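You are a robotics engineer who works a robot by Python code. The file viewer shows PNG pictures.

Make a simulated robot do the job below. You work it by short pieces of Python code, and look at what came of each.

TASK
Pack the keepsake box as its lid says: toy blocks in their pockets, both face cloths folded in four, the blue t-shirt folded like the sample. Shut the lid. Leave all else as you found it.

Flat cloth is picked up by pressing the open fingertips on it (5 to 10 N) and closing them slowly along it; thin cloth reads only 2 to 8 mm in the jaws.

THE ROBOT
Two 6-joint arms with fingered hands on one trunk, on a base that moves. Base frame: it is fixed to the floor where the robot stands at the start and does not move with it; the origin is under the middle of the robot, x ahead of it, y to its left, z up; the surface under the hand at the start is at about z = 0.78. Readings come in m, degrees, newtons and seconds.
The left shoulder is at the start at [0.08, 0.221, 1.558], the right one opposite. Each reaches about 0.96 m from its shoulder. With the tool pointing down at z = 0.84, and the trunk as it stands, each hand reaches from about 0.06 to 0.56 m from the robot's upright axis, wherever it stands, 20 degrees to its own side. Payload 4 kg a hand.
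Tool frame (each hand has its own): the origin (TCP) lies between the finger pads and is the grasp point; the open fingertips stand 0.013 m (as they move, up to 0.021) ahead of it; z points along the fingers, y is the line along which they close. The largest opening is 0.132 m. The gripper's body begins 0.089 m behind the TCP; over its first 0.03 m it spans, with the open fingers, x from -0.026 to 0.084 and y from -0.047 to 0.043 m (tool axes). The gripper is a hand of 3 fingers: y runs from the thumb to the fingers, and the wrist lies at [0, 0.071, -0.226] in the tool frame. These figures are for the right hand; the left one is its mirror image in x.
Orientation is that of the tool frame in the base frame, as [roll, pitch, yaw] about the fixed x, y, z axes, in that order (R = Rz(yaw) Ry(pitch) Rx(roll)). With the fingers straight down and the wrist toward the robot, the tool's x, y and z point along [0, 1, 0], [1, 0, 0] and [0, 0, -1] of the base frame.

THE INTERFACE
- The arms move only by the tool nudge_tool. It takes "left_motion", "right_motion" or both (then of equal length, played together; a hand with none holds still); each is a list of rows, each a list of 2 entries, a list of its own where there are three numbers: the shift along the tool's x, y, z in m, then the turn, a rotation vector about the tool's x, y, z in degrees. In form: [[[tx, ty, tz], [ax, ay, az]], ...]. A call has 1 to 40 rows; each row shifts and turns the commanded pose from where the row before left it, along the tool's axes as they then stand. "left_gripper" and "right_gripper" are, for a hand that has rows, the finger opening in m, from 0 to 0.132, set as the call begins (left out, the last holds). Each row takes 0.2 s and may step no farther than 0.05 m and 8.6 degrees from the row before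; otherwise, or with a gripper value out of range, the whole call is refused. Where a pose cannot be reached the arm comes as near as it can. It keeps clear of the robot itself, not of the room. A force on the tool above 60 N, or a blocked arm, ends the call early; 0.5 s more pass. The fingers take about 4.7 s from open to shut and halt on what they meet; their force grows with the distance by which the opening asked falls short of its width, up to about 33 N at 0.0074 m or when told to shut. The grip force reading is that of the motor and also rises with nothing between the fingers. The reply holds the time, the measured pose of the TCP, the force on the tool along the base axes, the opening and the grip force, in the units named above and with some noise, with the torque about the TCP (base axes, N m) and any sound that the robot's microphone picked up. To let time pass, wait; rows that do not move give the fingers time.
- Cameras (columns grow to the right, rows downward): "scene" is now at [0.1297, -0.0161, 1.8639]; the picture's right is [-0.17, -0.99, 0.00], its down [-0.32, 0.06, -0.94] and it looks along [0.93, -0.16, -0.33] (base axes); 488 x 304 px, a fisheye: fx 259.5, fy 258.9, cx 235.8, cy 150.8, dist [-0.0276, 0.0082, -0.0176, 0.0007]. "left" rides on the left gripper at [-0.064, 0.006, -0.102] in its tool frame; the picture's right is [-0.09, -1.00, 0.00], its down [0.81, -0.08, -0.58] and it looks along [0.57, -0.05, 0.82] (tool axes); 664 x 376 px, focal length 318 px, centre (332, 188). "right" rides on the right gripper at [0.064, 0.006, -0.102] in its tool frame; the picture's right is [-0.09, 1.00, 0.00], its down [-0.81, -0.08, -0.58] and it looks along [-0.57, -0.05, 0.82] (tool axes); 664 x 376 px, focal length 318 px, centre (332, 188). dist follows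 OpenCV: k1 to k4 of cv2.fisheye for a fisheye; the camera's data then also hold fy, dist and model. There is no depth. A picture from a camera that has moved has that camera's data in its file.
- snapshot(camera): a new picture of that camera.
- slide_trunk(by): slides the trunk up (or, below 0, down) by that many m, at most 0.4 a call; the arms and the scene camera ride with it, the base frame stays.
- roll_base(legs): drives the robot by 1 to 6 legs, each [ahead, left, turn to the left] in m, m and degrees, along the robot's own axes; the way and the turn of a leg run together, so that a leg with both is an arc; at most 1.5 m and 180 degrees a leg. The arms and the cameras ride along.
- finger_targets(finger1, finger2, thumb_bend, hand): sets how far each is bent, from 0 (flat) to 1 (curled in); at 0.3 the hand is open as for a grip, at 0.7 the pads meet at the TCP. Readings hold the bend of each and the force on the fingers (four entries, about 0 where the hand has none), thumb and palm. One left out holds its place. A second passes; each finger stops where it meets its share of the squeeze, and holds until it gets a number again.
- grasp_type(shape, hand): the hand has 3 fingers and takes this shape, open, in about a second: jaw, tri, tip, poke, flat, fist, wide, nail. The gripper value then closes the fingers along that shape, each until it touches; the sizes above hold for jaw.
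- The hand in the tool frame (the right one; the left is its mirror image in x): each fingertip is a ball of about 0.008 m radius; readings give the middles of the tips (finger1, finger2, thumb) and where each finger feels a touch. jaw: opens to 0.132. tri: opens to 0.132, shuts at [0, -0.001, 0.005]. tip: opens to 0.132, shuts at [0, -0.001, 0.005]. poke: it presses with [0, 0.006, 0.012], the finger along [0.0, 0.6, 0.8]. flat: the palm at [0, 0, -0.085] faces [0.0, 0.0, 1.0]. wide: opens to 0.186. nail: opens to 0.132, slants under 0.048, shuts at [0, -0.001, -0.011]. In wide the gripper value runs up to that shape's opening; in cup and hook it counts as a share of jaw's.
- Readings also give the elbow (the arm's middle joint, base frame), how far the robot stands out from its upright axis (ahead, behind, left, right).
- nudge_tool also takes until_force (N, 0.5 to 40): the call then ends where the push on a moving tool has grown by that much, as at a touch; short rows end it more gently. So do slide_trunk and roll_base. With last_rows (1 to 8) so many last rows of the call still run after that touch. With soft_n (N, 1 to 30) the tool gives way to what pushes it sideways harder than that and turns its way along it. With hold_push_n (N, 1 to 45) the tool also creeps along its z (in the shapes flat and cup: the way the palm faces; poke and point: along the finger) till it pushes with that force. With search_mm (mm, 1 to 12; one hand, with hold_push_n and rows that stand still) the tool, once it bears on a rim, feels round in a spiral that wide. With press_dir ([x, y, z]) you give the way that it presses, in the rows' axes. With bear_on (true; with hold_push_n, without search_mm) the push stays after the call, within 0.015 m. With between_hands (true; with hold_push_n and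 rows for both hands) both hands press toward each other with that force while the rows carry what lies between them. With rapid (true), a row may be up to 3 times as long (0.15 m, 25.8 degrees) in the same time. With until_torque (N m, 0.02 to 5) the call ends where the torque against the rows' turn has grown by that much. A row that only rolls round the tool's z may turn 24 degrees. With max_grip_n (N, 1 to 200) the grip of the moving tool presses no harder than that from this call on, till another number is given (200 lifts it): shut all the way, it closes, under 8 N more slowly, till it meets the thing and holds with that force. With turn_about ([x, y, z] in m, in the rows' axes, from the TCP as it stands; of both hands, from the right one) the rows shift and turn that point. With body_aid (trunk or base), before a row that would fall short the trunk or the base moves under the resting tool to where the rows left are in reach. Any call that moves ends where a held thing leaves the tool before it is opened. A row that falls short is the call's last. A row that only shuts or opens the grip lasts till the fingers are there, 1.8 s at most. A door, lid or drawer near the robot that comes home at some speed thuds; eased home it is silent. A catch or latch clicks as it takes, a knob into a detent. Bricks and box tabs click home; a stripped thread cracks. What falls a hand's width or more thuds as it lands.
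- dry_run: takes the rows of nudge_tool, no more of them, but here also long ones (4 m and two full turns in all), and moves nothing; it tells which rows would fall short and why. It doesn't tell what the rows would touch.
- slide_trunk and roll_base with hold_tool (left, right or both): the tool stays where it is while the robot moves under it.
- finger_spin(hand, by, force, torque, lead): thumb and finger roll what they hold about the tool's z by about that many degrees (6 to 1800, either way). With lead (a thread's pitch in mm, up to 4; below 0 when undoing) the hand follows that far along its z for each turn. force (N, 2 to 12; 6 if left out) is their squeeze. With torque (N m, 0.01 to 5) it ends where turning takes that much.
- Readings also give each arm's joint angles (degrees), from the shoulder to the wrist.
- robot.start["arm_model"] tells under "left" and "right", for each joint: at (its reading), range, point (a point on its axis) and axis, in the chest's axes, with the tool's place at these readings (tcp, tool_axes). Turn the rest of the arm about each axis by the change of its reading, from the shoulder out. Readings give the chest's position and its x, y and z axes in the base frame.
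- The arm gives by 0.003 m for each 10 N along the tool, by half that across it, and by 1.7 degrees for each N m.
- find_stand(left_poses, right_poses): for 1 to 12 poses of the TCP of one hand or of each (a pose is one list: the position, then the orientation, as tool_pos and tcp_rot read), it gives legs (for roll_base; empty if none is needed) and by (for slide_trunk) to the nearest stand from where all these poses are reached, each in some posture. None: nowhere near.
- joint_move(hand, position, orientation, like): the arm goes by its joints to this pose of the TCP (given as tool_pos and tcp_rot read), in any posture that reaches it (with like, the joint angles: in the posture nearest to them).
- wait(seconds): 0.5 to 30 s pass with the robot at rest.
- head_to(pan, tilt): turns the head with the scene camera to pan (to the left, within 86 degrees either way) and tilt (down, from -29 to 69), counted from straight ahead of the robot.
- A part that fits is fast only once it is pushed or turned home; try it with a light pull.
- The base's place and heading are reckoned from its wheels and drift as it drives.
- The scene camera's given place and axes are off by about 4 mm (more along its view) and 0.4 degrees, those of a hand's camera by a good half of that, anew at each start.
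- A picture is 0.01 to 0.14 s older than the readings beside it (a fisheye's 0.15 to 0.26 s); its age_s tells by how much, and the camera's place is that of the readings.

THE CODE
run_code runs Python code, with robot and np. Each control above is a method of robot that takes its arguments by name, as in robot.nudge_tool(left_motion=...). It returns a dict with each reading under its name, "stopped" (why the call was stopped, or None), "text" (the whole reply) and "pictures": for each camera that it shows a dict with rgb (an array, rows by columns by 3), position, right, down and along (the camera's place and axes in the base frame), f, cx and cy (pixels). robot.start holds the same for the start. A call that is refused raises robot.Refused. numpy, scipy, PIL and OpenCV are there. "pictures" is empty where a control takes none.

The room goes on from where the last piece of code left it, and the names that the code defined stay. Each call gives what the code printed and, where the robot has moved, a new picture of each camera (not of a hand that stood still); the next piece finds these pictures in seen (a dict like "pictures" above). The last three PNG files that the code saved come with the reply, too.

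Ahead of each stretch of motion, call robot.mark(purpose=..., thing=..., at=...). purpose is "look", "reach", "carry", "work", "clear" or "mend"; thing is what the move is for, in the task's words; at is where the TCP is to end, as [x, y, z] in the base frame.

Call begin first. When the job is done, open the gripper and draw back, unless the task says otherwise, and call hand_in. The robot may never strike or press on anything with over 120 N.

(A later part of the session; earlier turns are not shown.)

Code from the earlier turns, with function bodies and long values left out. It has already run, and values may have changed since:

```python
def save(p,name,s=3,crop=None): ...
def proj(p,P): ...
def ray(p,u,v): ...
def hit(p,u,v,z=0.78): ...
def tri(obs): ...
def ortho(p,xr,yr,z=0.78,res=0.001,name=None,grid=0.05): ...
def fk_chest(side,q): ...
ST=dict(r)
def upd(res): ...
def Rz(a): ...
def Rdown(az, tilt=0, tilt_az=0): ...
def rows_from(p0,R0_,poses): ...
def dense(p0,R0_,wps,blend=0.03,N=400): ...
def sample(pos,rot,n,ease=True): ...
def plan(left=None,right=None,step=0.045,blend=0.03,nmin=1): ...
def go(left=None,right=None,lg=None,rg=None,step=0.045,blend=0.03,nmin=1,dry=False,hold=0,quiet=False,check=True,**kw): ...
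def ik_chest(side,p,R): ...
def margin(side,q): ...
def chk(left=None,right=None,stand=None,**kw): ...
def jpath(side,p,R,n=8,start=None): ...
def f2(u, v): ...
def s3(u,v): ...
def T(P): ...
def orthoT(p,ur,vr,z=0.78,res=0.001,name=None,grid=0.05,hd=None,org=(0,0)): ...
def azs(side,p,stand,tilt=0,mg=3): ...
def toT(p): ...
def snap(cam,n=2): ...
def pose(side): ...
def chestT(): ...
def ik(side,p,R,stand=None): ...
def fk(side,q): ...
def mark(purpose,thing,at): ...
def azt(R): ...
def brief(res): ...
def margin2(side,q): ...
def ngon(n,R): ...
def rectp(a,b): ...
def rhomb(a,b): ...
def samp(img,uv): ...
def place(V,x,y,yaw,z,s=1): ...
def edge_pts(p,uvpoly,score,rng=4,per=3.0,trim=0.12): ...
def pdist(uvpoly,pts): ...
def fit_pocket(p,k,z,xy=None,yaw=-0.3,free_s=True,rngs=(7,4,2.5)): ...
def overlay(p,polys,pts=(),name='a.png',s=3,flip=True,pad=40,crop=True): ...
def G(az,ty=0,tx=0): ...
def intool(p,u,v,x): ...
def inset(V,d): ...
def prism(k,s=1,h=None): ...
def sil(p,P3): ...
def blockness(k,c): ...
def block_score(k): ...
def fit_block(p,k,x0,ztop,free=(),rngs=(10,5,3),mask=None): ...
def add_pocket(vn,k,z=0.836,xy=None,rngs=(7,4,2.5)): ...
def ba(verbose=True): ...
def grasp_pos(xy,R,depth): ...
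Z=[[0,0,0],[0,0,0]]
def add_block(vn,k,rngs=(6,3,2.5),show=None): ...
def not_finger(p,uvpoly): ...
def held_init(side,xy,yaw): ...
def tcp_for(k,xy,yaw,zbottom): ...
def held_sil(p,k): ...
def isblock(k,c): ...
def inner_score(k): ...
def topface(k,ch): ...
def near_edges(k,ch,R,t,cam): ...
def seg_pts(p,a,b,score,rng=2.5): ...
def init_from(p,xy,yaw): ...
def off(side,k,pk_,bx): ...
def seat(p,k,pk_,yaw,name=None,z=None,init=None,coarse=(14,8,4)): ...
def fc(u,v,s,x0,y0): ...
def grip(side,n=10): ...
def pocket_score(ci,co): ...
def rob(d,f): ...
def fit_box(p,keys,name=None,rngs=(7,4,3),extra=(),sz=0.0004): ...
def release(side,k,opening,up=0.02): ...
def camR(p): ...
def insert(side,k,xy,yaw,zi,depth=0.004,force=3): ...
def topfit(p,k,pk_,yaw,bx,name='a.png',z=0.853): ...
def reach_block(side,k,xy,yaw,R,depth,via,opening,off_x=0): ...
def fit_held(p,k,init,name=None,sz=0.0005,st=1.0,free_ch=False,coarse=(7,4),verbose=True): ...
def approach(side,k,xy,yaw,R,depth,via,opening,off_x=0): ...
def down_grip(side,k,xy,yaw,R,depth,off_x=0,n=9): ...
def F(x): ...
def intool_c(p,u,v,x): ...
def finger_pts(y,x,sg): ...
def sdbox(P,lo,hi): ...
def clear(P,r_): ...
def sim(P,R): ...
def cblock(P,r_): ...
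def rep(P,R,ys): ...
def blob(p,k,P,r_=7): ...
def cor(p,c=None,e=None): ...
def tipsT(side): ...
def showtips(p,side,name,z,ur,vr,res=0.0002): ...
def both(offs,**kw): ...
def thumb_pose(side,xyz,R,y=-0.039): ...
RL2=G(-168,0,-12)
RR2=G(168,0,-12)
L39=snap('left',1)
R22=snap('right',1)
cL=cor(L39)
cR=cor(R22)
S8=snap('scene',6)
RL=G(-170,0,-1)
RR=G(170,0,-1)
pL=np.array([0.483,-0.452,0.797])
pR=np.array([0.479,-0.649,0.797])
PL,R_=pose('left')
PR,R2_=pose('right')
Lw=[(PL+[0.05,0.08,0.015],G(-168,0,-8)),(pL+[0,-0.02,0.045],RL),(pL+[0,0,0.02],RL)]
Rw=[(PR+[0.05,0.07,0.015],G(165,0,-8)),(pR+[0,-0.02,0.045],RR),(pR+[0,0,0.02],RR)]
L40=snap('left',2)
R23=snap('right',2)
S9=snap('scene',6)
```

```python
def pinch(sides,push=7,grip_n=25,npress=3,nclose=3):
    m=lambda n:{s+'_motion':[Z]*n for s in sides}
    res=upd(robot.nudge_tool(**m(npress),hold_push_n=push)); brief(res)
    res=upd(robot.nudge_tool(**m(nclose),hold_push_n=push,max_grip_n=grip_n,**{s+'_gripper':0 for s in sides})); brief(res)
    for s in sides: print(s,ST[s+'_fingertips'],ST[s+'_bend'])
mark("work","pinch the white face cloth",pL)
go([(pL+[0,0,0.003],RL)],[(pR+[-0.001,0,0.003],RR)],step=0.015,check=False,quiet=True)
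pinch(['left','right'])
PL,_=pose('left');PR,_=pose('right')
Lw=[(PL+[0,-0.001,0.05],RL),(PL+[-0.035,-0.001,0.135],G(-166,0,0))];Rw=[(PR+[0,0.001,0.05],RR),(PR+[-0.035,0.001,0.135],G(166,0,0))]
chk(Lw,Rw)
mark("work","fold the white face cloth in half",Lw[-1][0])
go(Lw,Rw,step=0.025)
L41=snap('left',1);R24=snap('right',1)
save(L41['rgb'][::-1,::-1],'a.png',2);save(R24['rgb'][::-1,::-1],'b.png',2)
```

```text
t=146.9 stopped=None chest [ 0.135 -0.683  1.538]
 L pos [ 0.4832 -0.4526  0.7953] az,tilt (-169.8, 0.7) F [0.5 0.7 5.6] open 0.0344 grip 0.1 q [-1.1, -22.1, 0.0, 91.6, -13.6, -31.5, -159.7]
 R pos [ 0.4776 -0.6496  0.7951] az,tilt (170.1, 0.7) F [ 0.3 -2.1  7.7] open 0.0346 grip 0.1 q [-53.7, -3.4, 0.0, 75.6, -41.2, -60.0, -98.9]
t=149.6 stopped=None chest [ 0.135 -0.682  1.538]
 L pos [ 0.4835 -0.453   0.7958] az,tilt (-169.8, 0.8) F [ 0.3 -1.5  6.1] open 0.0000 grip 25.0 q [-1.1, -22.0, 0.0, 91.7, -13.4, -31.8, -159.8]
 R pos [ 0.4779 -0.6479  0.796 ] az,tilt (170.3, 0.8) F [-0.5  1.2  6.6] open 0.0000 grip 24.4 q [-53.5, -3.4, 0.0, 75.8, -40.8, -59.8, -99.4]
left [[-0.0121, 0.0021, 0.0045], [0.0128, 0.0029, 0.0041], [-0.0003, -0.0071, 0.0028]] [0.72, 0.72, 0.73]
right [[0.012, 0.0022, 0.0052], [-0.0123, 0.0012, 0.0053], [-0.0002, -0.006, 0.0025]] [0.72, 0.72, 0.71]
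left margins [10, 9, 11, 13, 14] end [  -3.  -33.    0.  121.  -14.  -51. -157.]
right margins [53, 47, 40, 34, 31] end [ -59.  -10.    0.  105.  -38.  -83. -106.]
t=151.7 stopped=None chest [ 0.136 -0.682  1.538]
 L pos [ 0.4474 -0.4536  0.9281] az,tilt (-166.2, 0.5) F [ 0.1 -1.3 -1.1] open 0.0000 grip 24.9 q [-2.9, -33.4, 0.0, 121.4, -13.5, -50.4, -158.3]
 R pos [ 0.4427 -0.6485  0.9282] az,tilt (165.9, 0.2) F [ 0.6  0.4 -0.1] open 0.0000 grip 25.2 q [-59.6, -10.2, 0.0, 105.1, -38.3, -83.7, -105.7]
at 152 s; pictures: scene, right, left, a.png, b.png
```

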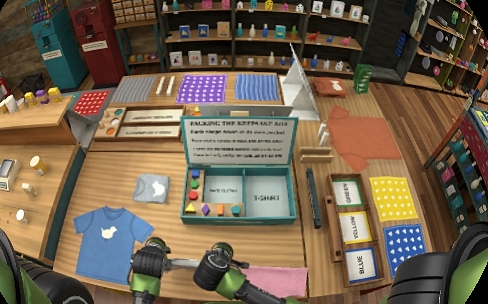

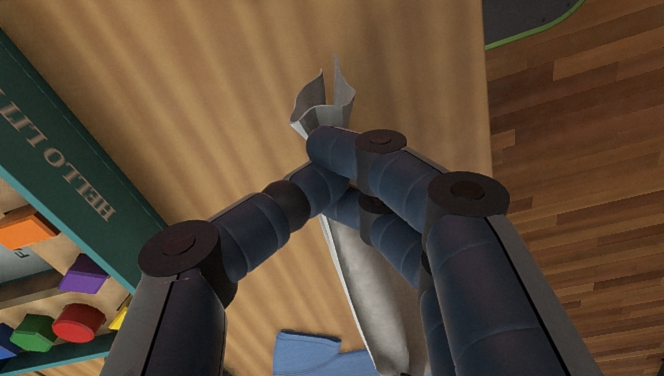

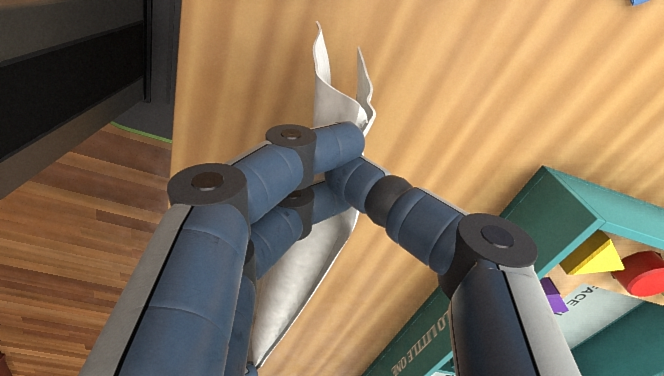

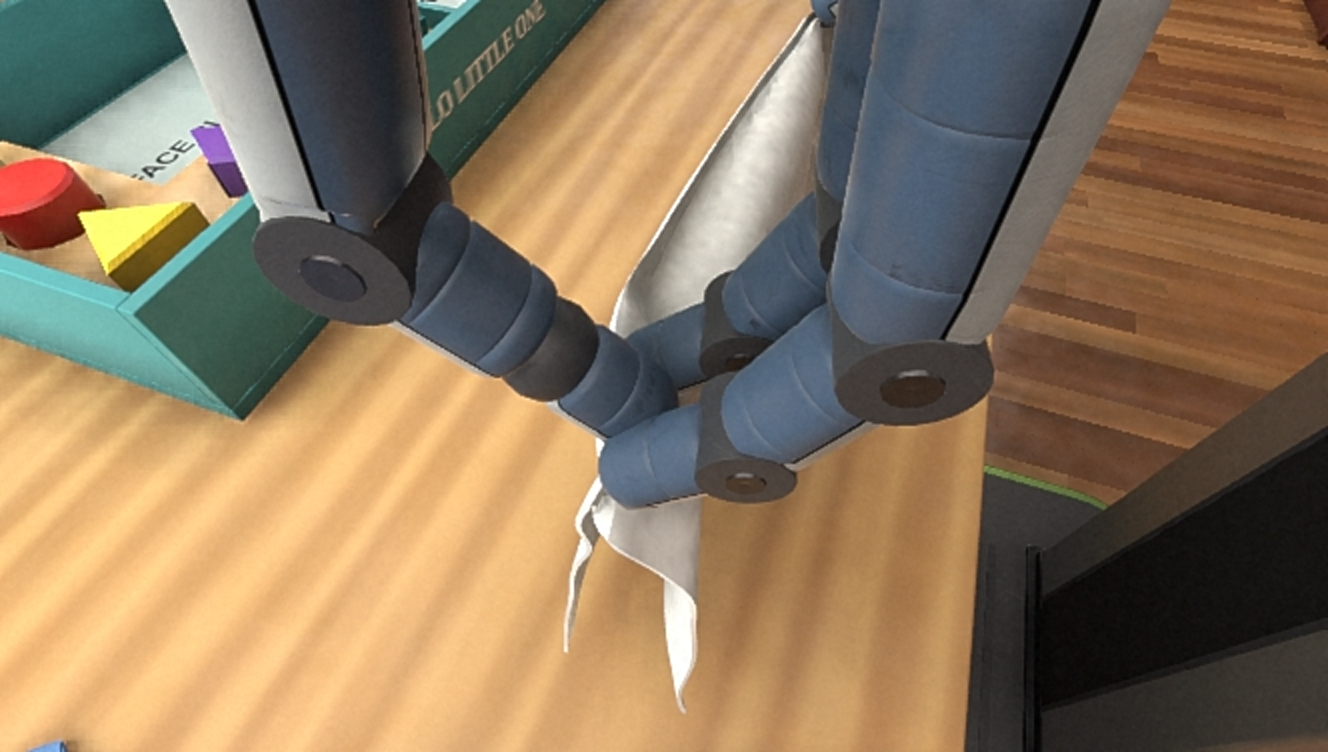

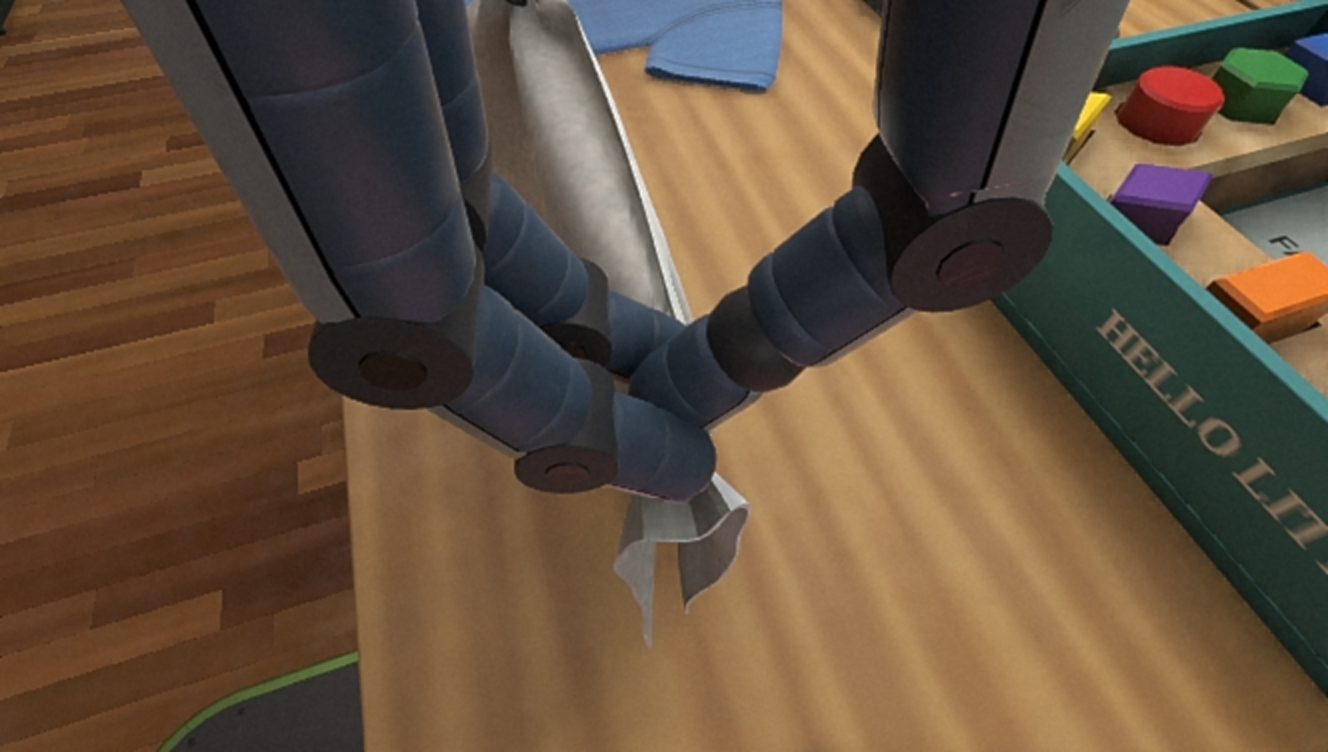

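```python
path=[(0.465,0.908),(0.495,0.886),(0.53,0.856),(0.562,0.822),(0.572,0.804)]
Lw=[([u+0.002,-0.4535,z],G(-168,0,0)) for u,z in path];Rw=[([u-0.002,-0.6485,z],G(168,0,0)) for u,z in path]
go(Lw,Rw,step=0.02,blend=0.01)
L42=snap('left',1);R25=snap('right',1)
save(L42['rgb'][::-1,::-1],'a.png',2);save(R25['rgb'][::-1,::-1],'b.png',2)
```

```text
t=156.1 stopped=None chest [ 0.137 -0.682  1.538]
 L pos [ 0.5751 -0.4525  0.8042] az,tilt (-167.9, 0.3) F [-0.5 -1.7  0.2] open 0.0000 grip 24.3 q [-1.5, -10.0, 0.0, 83.7, -15.5, -35.2, -157.0]
 R pos [ 0.5697 -0.6484  0.8034] az,tilt (167.9, 0.1) F [0.4 1.2 0.3] open 0.0000 grip 25.1 q [-43.4, 5.9, 0.0, 66.4, -40.7, -54.6, -105.2]
at 156 s; pictures: scene, right, left, a.png, b.png
```

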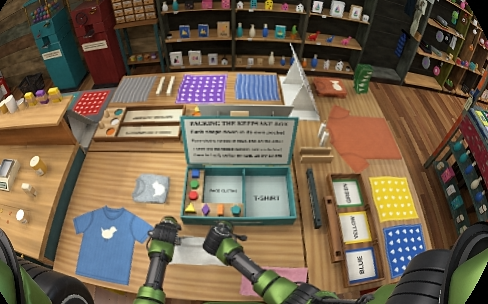

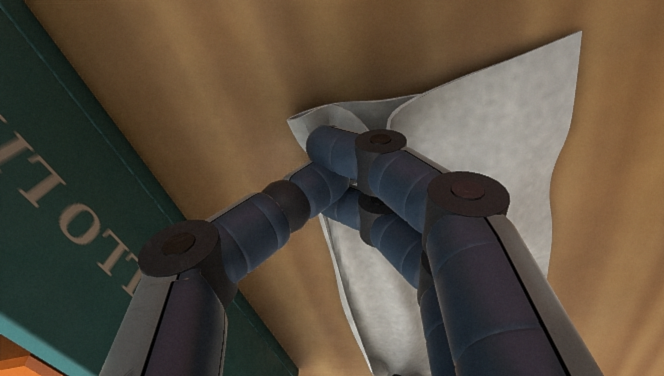

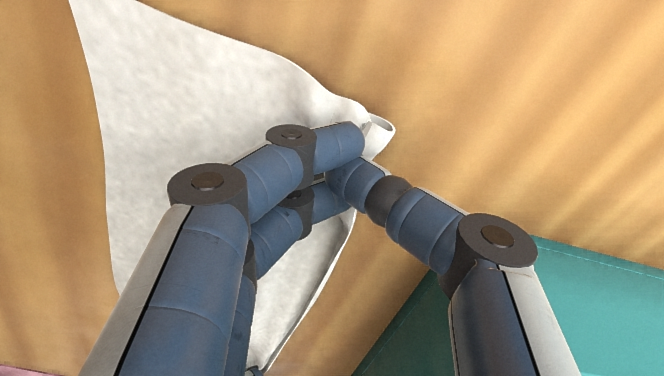

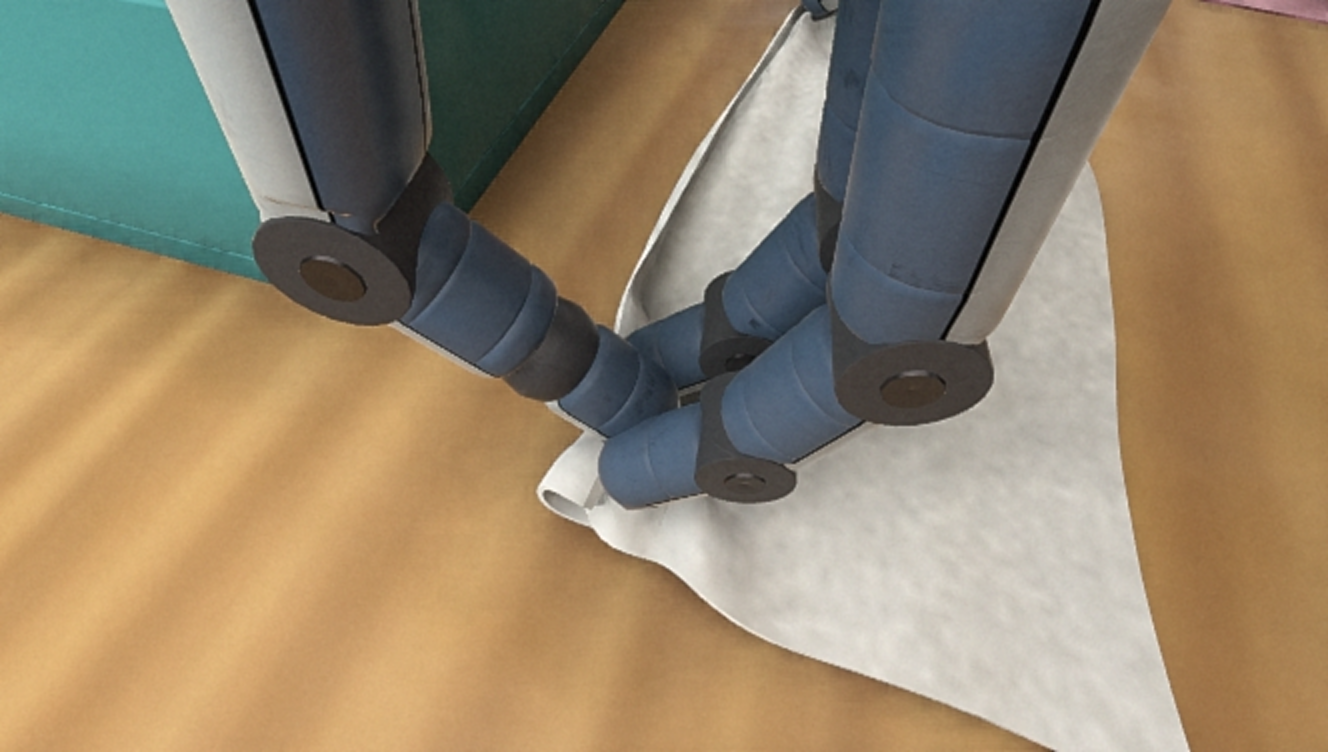

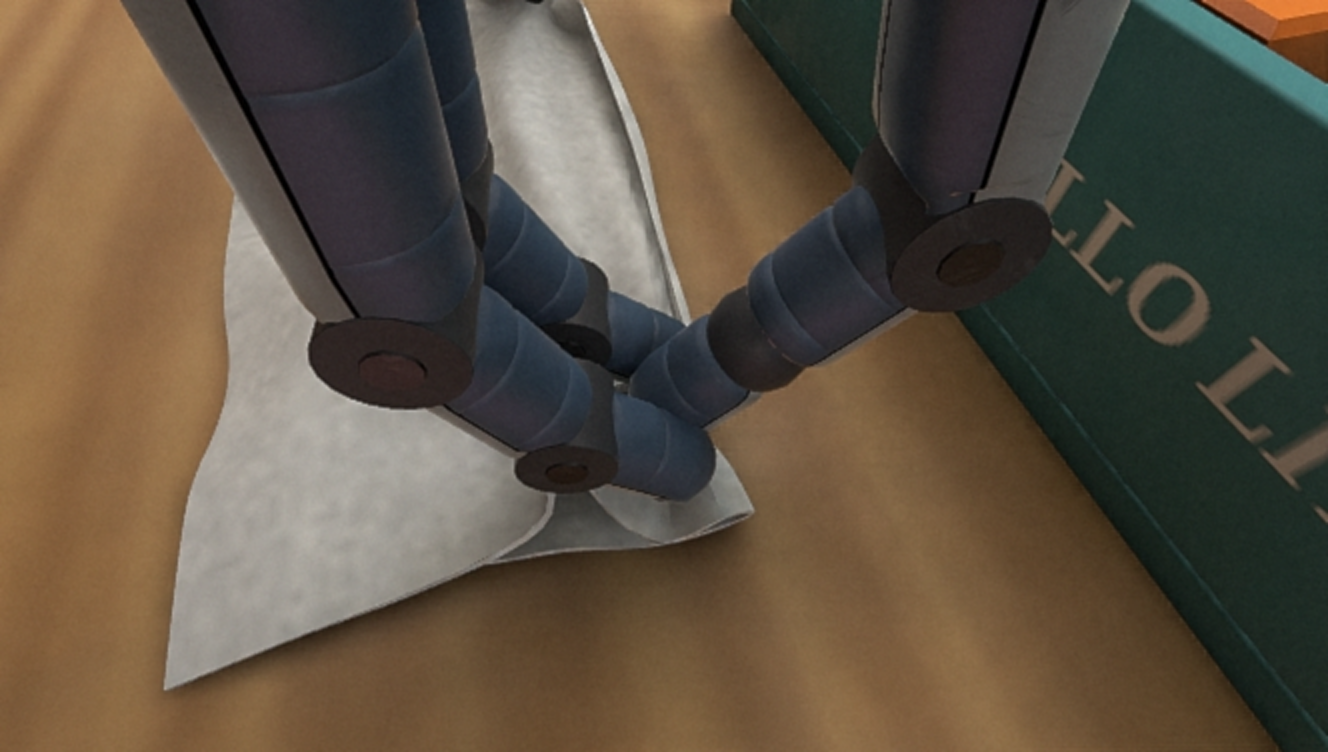

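```python
mark("clear","white face cloth",pose('left')[0]+[-0.02,0,0.06])
both([[0,0,0.001],[0,0,0.002],[0,0,0.004],[0,0,0.012],[-0.004,0,0.03],[-0.012,0,0.05],[-0.02,0,0.06]],left_gripper=0.03,right_gripper=0.03)
L43=snap('left',2);R26=snap('right',2)
save(R26['rgb'][::-1,::-1],'a.png',2)
ortho(cor(L43),(0.43,0.62),(-0.71,-0.39),0.785,res=0.0003,name='b.png',grid=0.02);
ortho(cor(R26),(0.43,0.62),(-0.71,-0.39),0.785,res=0.0003,name='c.png',grid=0.02);
```

```text
t=158.9 stopped=None chest [ 0.137 -0.682  1.538]
 L pos [ 0.5558 -0.4524  0.864 ] az,tilt (-167.8, 0.4) F [ 0.1 -0.8 -1.1] open 0.0298 grip 0.0 q [-1.7, -15.7, 0.0, 99.0, -12.9, -44.6, -160.4]
 R pos [ 0.5503 -0.6484  0.8631] az,tilt (167.9, 0.1) F [ 0.  -0.5 -0.7] open 0.0310 grip 0.0 q [-45.4, 0.5, 0.0, 83.3, -37.0, -64.8, -111.8]
at 159 s; pictures: scene, right, left, a.png, b.png, c.png
```

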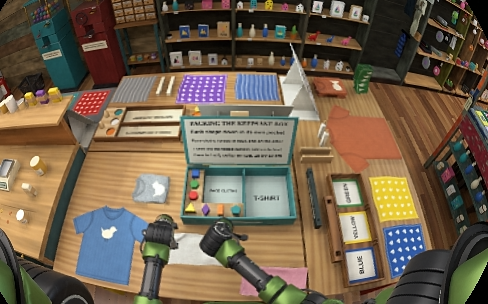

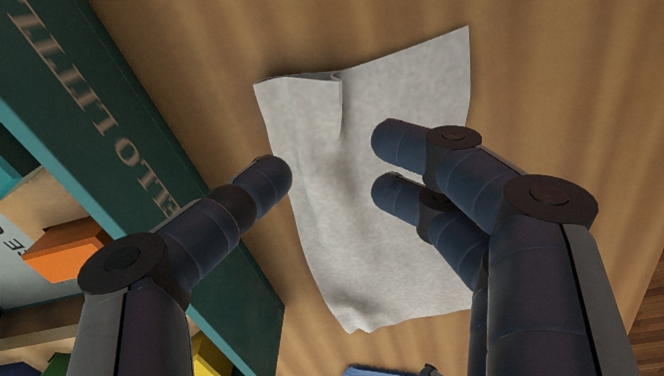

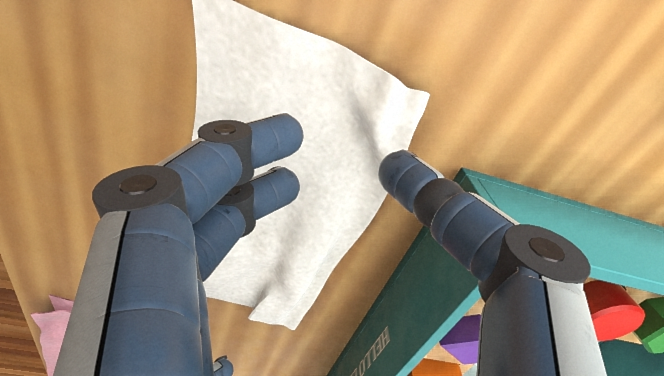

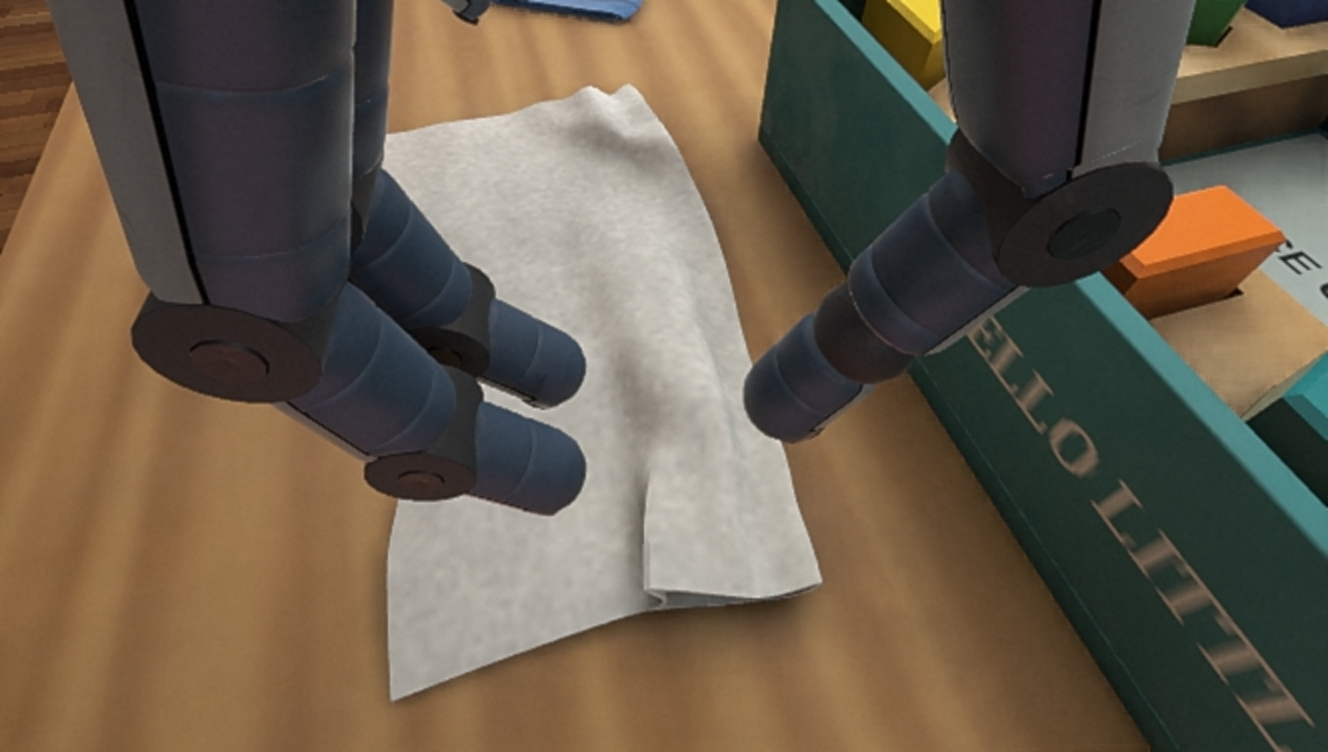

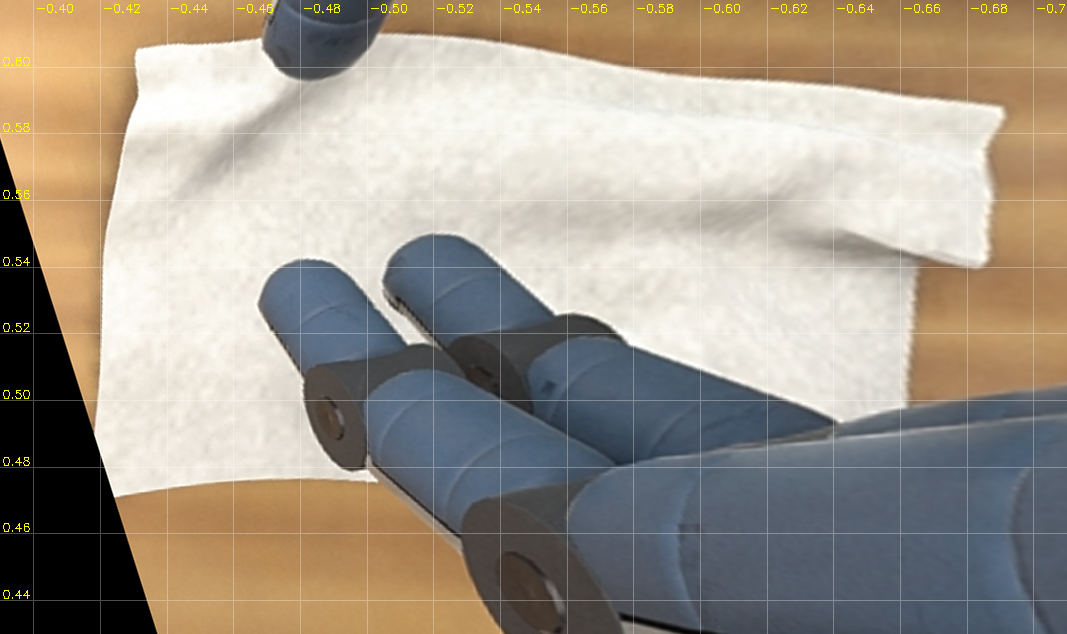

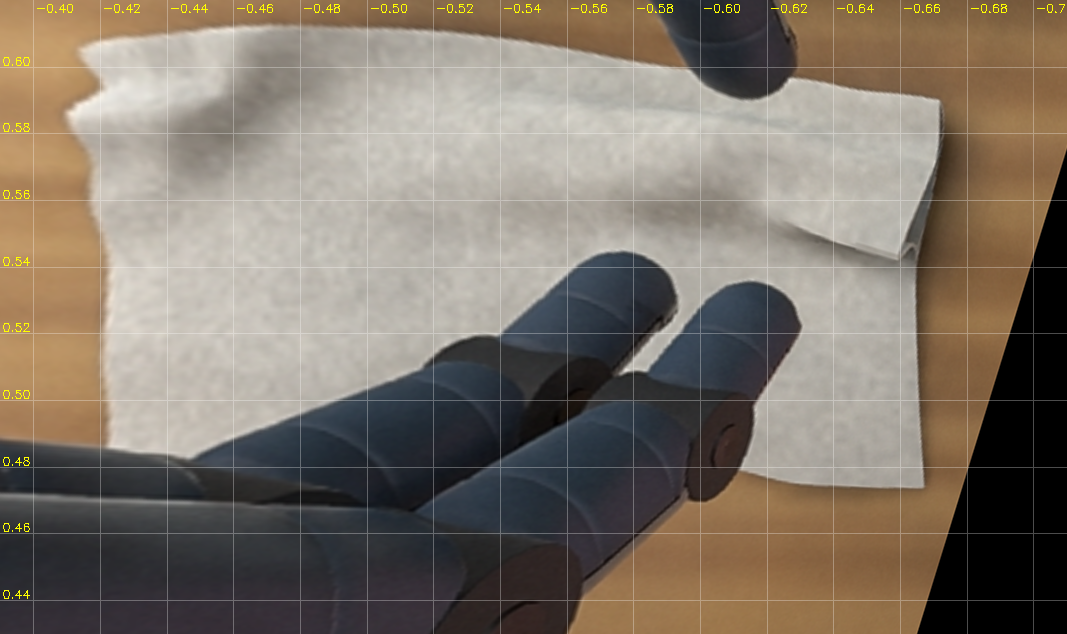

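```python
RR=G(84.5,0,-1); pR=np.array([0.405,-0.836,0.799])
PR,_=pose('right')
Rw=[(PR+[-0.05,-0.08,0.01],G(135,0,0)),(pR+[0,0,0.045],G(90,0,-1)),(pR+[0,0,0.02],RR)]
chk(right=Rw)
mark("reach","pink face cloth, middle line",pR)
go(right=Rw,rg=0.042,hold=1)
R27=snap('right',2);S10=snap('scene',6)
showtips(R27,'right','a.png',0.785,(0.33,0.50),(-0.99,-0.69),0.0003)
ortho(cor(S10),(0.31,0.66),(-1.0,-0.38),0.786,res=0.0006,name='c.png',grid=0.02);
```

```text
right margins [48, 42, 37, 32, 28, 24, 21, 18, 15, 14, 13, 14] end [ -33.  -18.    0.   93.  -30. -101.  -50.]
t=161.9 stopped=None chest [ 0.136 -0.682  1.538]
 L pos [ 0.5555 -0.4528  0.8641] az,tilt (-167.8, 0.3) F [ 0.1 -1.1 -1.3] open 0.0298 grip 0.0 q [-1.7, -15.7, 0.0, 99.1, -12.8, -44.6, -160.4]
 R pos [ 0.4045 -0.8362  0.8194] az,tilt (84.7, 1.4) F [-0.  -1.4 -0.6] open 0.0424 grip 0.0 q [-33.9, -18.8, 0.0, 94.0, -29.3, -100.7, -49.6]
at 162 s; pictures: scene, right, a.png, c.png
```

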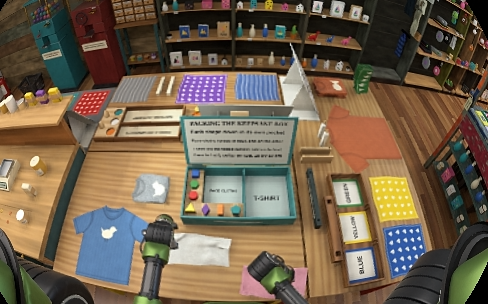

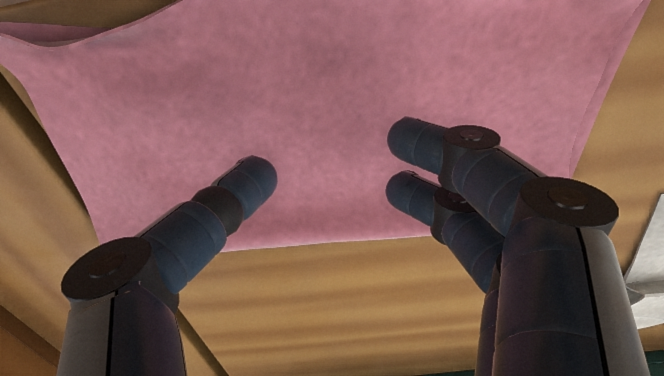

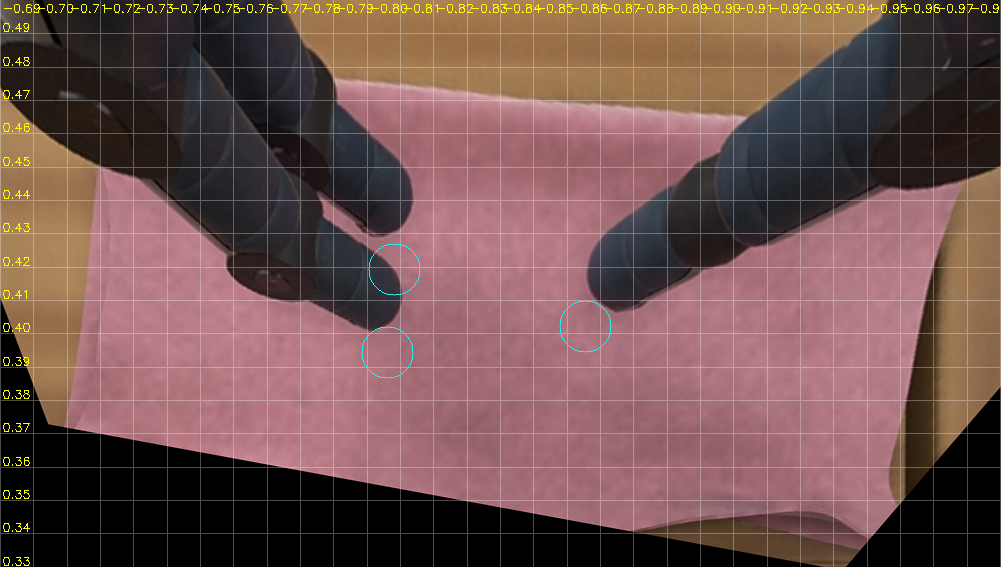

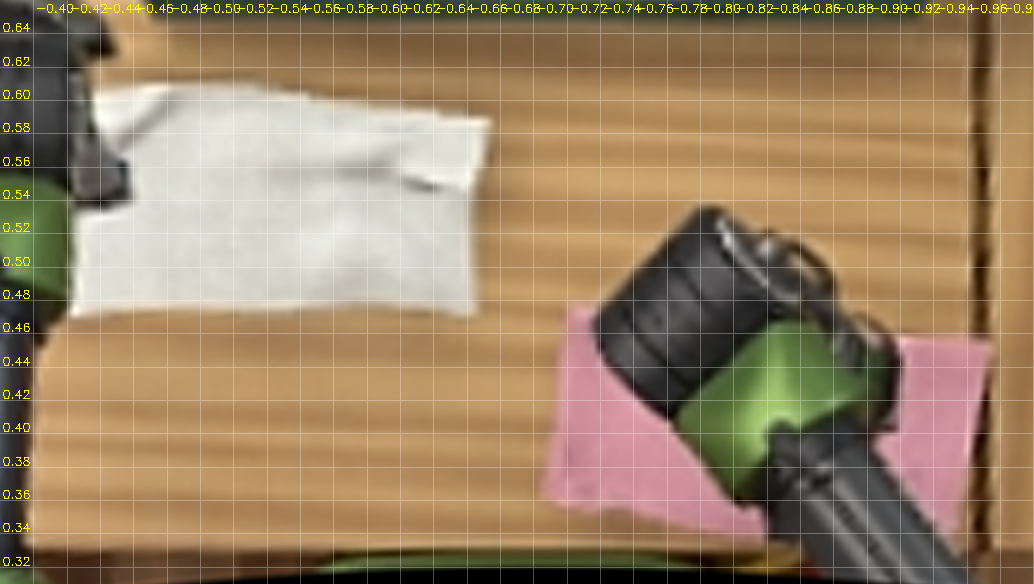

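```python
import inspect
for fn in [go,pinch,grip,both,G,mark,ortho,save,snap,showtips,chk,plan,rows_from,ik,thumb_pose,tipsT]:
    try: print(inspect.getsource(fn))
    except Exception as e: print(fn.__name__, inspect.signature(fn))
ps=snap('scene',1) if True else None
print(type(ps))
```

```text
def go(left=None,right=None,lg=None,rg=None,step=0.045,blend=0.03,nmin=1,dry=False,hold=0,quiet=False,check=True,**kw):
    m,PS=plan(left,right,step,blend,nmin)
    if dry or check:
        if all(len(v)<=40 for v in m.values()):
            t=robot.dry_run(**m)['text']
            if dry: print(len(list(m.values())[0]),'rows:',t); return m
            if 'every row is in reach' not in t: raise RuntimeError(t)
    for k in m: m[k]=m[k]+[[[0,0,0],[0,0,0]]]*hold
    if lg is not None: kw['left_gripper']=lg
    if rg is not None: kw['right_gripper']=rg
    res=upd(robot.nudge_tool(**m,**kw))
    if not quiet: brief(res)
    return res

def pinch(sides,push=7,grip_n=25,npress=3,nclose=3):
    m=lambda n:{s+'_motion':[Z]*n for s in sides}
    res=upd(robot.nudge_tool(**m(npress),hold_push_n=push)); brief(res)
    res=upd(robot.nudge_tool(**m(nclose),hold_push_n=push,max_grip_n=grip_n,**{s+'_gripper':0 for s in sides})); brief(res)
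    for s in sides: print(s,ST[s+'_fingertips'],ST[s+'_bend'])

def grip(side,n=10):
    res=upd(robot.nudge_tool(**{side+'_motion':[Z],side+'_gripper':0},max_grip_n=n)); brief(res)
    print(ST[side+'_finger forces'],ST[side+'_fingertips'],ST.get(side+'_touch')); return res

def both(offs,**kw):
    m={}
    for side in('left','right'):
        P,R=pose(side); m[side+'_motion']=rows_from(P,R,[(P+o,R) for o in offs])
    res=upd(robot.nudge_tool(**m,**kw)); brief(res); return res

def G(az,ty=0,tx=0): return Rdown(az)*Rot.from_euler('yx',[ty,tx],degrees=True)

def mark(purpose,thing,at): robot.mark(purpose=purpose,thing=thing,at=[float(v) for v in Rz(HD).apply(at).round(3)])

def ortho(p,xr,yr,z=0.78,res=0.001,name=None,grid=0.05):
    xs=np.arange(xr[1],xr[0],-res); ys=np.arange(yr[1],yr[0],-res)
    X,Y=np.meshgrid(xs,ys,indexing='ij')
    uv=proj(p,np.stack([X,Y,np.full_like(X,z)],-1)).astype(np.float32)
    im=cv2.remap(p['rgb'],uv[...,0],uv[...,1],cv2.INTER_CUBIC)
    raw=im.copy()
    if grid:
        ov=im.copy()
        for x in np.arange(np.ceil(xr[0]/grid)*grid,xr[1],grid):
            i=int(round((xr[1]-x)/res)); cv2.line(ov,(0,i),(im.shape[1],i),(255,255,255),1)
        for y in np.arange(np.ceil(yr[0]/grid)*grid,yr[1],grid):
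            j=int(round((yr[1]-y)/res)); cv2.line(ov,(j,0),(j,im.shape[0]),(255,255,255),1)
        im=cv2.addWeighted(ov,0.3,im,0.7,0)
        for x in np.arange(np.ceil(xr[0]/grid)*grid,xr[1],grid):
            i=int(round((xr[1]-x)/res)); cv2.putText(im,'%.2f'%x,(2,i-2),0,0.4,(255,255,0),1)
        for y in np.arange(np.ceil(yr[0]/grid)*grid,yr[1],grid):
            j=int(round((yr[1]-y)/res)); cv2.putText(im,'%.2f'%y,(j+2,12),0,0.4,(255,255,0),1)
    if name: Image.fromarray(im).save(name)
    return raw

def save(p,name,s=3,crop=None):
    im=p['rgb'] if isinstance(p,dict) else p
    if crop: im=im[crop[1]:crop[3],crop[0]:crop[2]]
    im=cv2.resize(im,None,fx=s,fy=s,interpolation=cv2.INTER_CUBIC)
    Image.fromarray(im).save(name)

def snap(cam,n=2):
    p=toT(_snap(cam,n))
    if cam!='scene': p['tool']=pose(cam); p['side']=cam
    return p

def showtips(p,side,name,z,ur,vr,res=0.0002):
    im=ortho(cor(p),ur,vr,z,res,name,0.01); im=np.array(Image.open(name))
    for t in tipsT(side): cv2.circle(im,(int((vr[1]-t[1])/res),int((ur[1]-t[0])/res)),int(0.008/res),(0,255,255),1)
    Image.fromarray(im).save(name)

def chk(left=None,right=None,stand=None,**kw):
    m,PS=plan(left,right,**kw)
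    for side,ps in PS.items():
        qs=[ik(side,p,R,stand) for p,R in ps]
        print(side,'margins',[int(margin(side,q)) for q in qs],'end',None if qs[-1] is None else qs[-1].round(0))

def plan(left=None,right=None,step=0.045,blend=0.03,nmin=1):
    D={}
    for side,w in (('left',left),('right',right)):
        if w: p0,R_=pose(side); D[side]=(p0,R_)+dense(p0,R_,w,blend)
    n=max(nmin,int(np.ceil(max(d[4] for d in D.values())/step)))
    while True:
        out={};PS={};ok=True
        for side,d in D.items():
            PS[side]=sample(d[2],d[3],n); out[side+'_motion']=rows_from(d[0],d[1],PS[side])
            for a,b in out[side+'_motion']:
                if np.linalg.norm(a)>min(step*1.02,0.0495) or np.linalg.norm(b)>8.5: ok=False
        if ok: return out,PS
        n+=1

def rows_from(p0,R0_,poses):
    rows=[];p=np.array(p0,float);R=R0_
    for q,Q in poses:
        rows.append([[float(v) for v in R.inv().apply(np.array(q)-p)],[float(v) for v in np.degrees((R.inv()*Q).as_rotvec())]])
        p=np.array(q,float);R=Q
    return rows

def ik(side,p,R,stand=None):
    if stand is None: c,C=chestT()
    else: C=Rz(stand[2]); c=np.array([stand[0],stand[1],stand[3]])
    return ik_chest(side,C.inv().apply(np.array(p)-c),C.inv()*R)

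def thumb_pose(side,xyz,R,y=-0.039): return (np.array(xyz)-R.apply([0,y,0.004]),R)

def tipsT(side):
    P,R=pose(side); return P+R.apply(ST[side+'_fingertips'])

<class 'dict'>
at 162 s; pictures: none, as the robot has not moved
```

```python
ps=snap('scene',2); save(ps,'s.png',3)
pr=snap('right',2); save(pr['rgb'][::-1,::-1],'r.png',2)
pl=snap('left',2); save(pl['rgb'][::-1,::-1],'l.png',2)
print(pose('right')[0],pose('left')[0])
```

```text
[ 0.40448655 -0.83615489  0.8194    ] [ 0.5555412  -0.45277349  0.8641    ]
at 162 s; pictures: s.png, r.png, l.png
```

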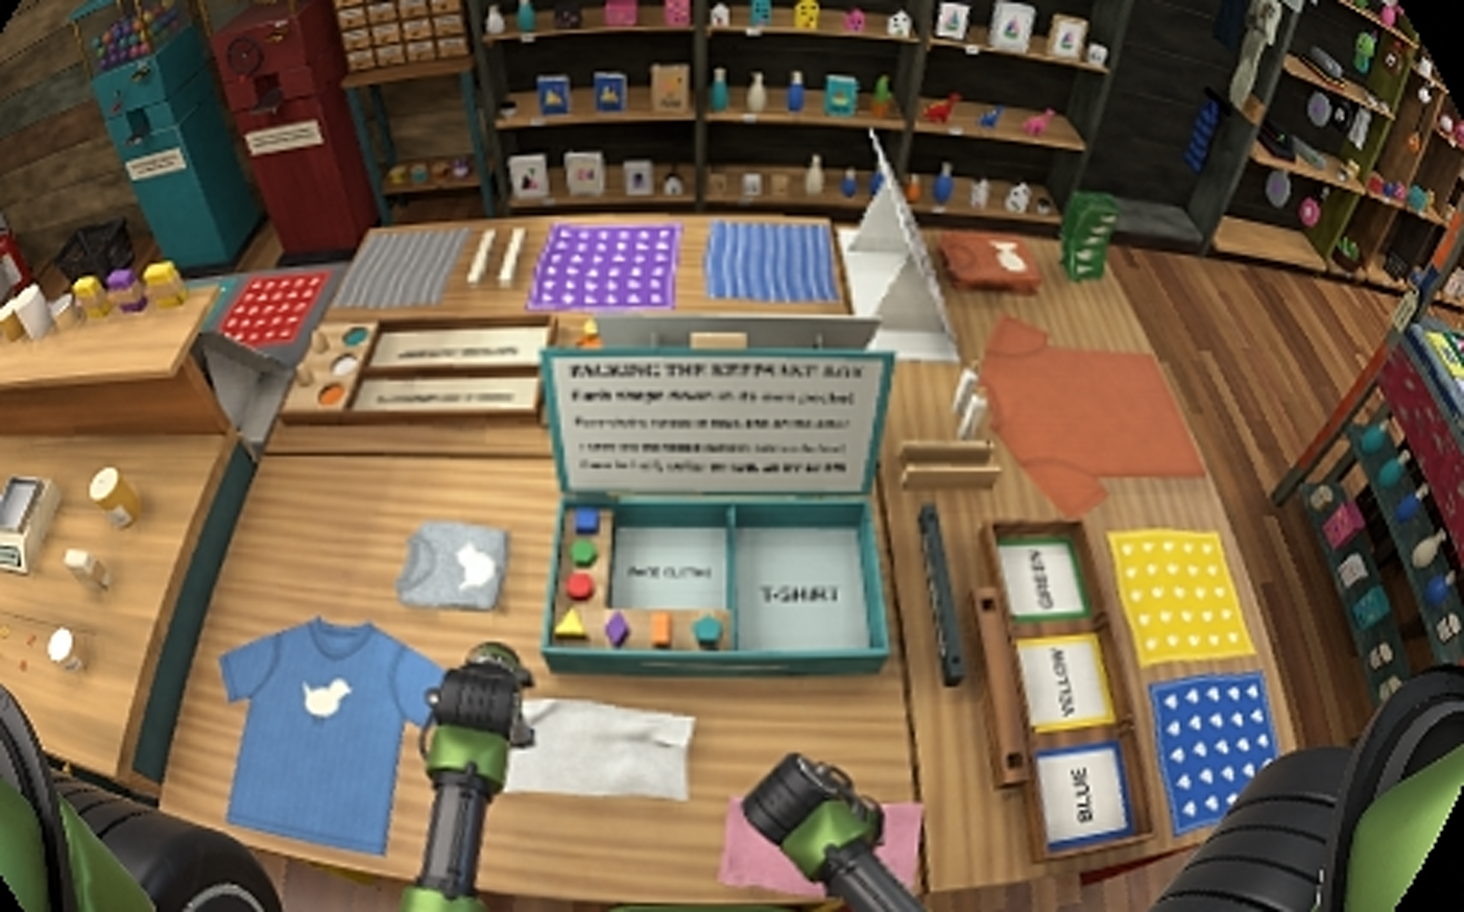

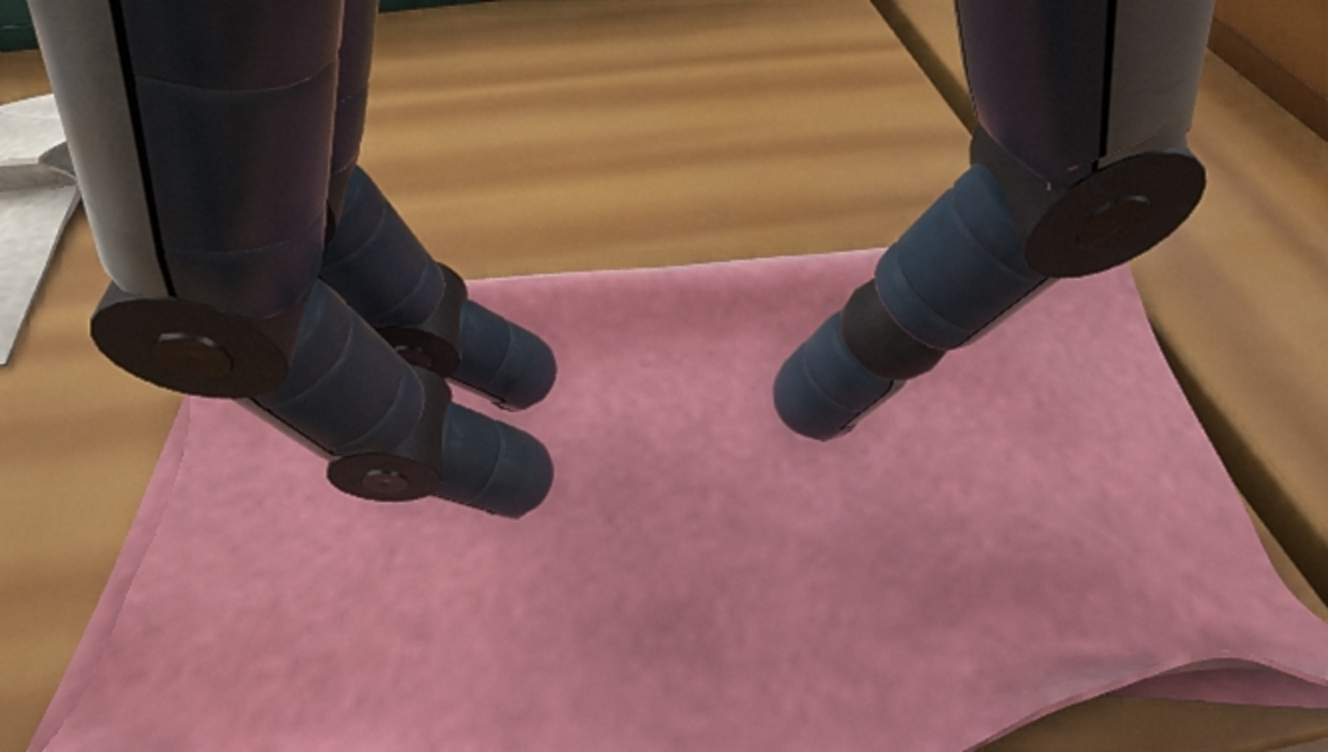

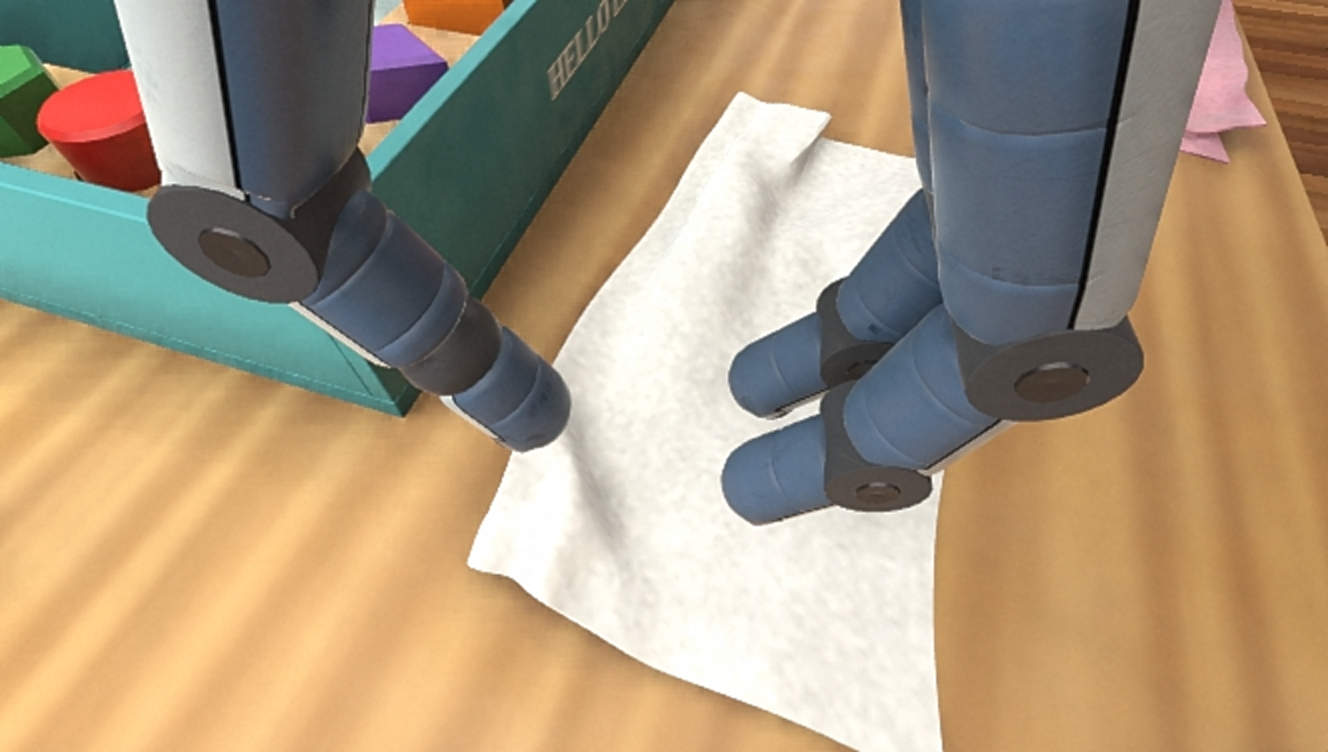

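```python
pR=np.array([0.405,-0.836,0.7995])
mark('reach','pink face cloth',pR)
go(right=[(pR,G(84.5,0,-1))],step=0.02)
pinch(['right'],push=8)
pr=snap('right',2); save(pr['rgb'][::-1,::-1],'r.png',2)
ps=snap('scene',2); save(ps,'s.png',5,(200,210,360,304))
```

```text
t=162.7 stopped=None chest [ 0.136 -0.683  1.538]
 L pos [ 0.5555 -0.4529  0.8642] az,tilt (-167.8, 0.3) F [ 0.2 -0.8 -1.2] open 0.0298 grip 0.0 q [-1.7, -15.7, 0.0, 99.1, -12.8, -44.6, -160.4]
 R pos [ 0.4047 -0.8359  0.7998] az,tilt (84.2, 0.9) F [ 0.9 -0.4 -0.1] open 0.0424 grip 0.0 q [-34.5, -17.6, 0.0, 89.4, -29.2, -98.3, -46.9]
t=163.7 stopped=None chest [ 0.136 -0.682  1.538]
 L pos [ 0.555  -0.4527  0.8643] az,tilt (-167.8, 0.4) F [-0.1 -0.9 -1.1] open 0.0298 grip 0.1 q [-1.7, -15.7, 0.0, 99.0, -12.8, -44.6, -160.4]
 R pos [ 0.4046 -0.836   0.7952] az,tilt (84.2, 0.8) F [-0.7 -0.8  6.1] open 0.0429 grip 0.1 q [-34.5, -17.1, 0.0, 88.1, -29.2, -97.7, -46.5]
t=166.8 stopped=None chest [ 0.136 -0.682  1.538]
 L pos [ 0.5552 -0.4526  0.8643] az,tilt (-167.8, 0.3) F [ 0.2 -0.9 -1.4] open 0.0298 grip 0.1 q [-1.7, -15.7, 0.0, 99.1, -12.8, -44.7, -160.4]
 R pos [ 0.4057 -0.8352  0.7958] az,tilt (84.2, 0.9) F [-0.5 -0.   6.7] open 0.0000 grip 24.6 q [-34.4, -17.1, 0.0, 88.3, -29.1, -97.6, -46.6]
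right [[0.0122, 0.0063, 0.0045], [-0.0114, 0.008, 0.0046], [0.0002, -0.009, 0.0046]] [0.71, 0.71, 0.7]
at 167 s; pictures: scene, right, r.png, s.png
```

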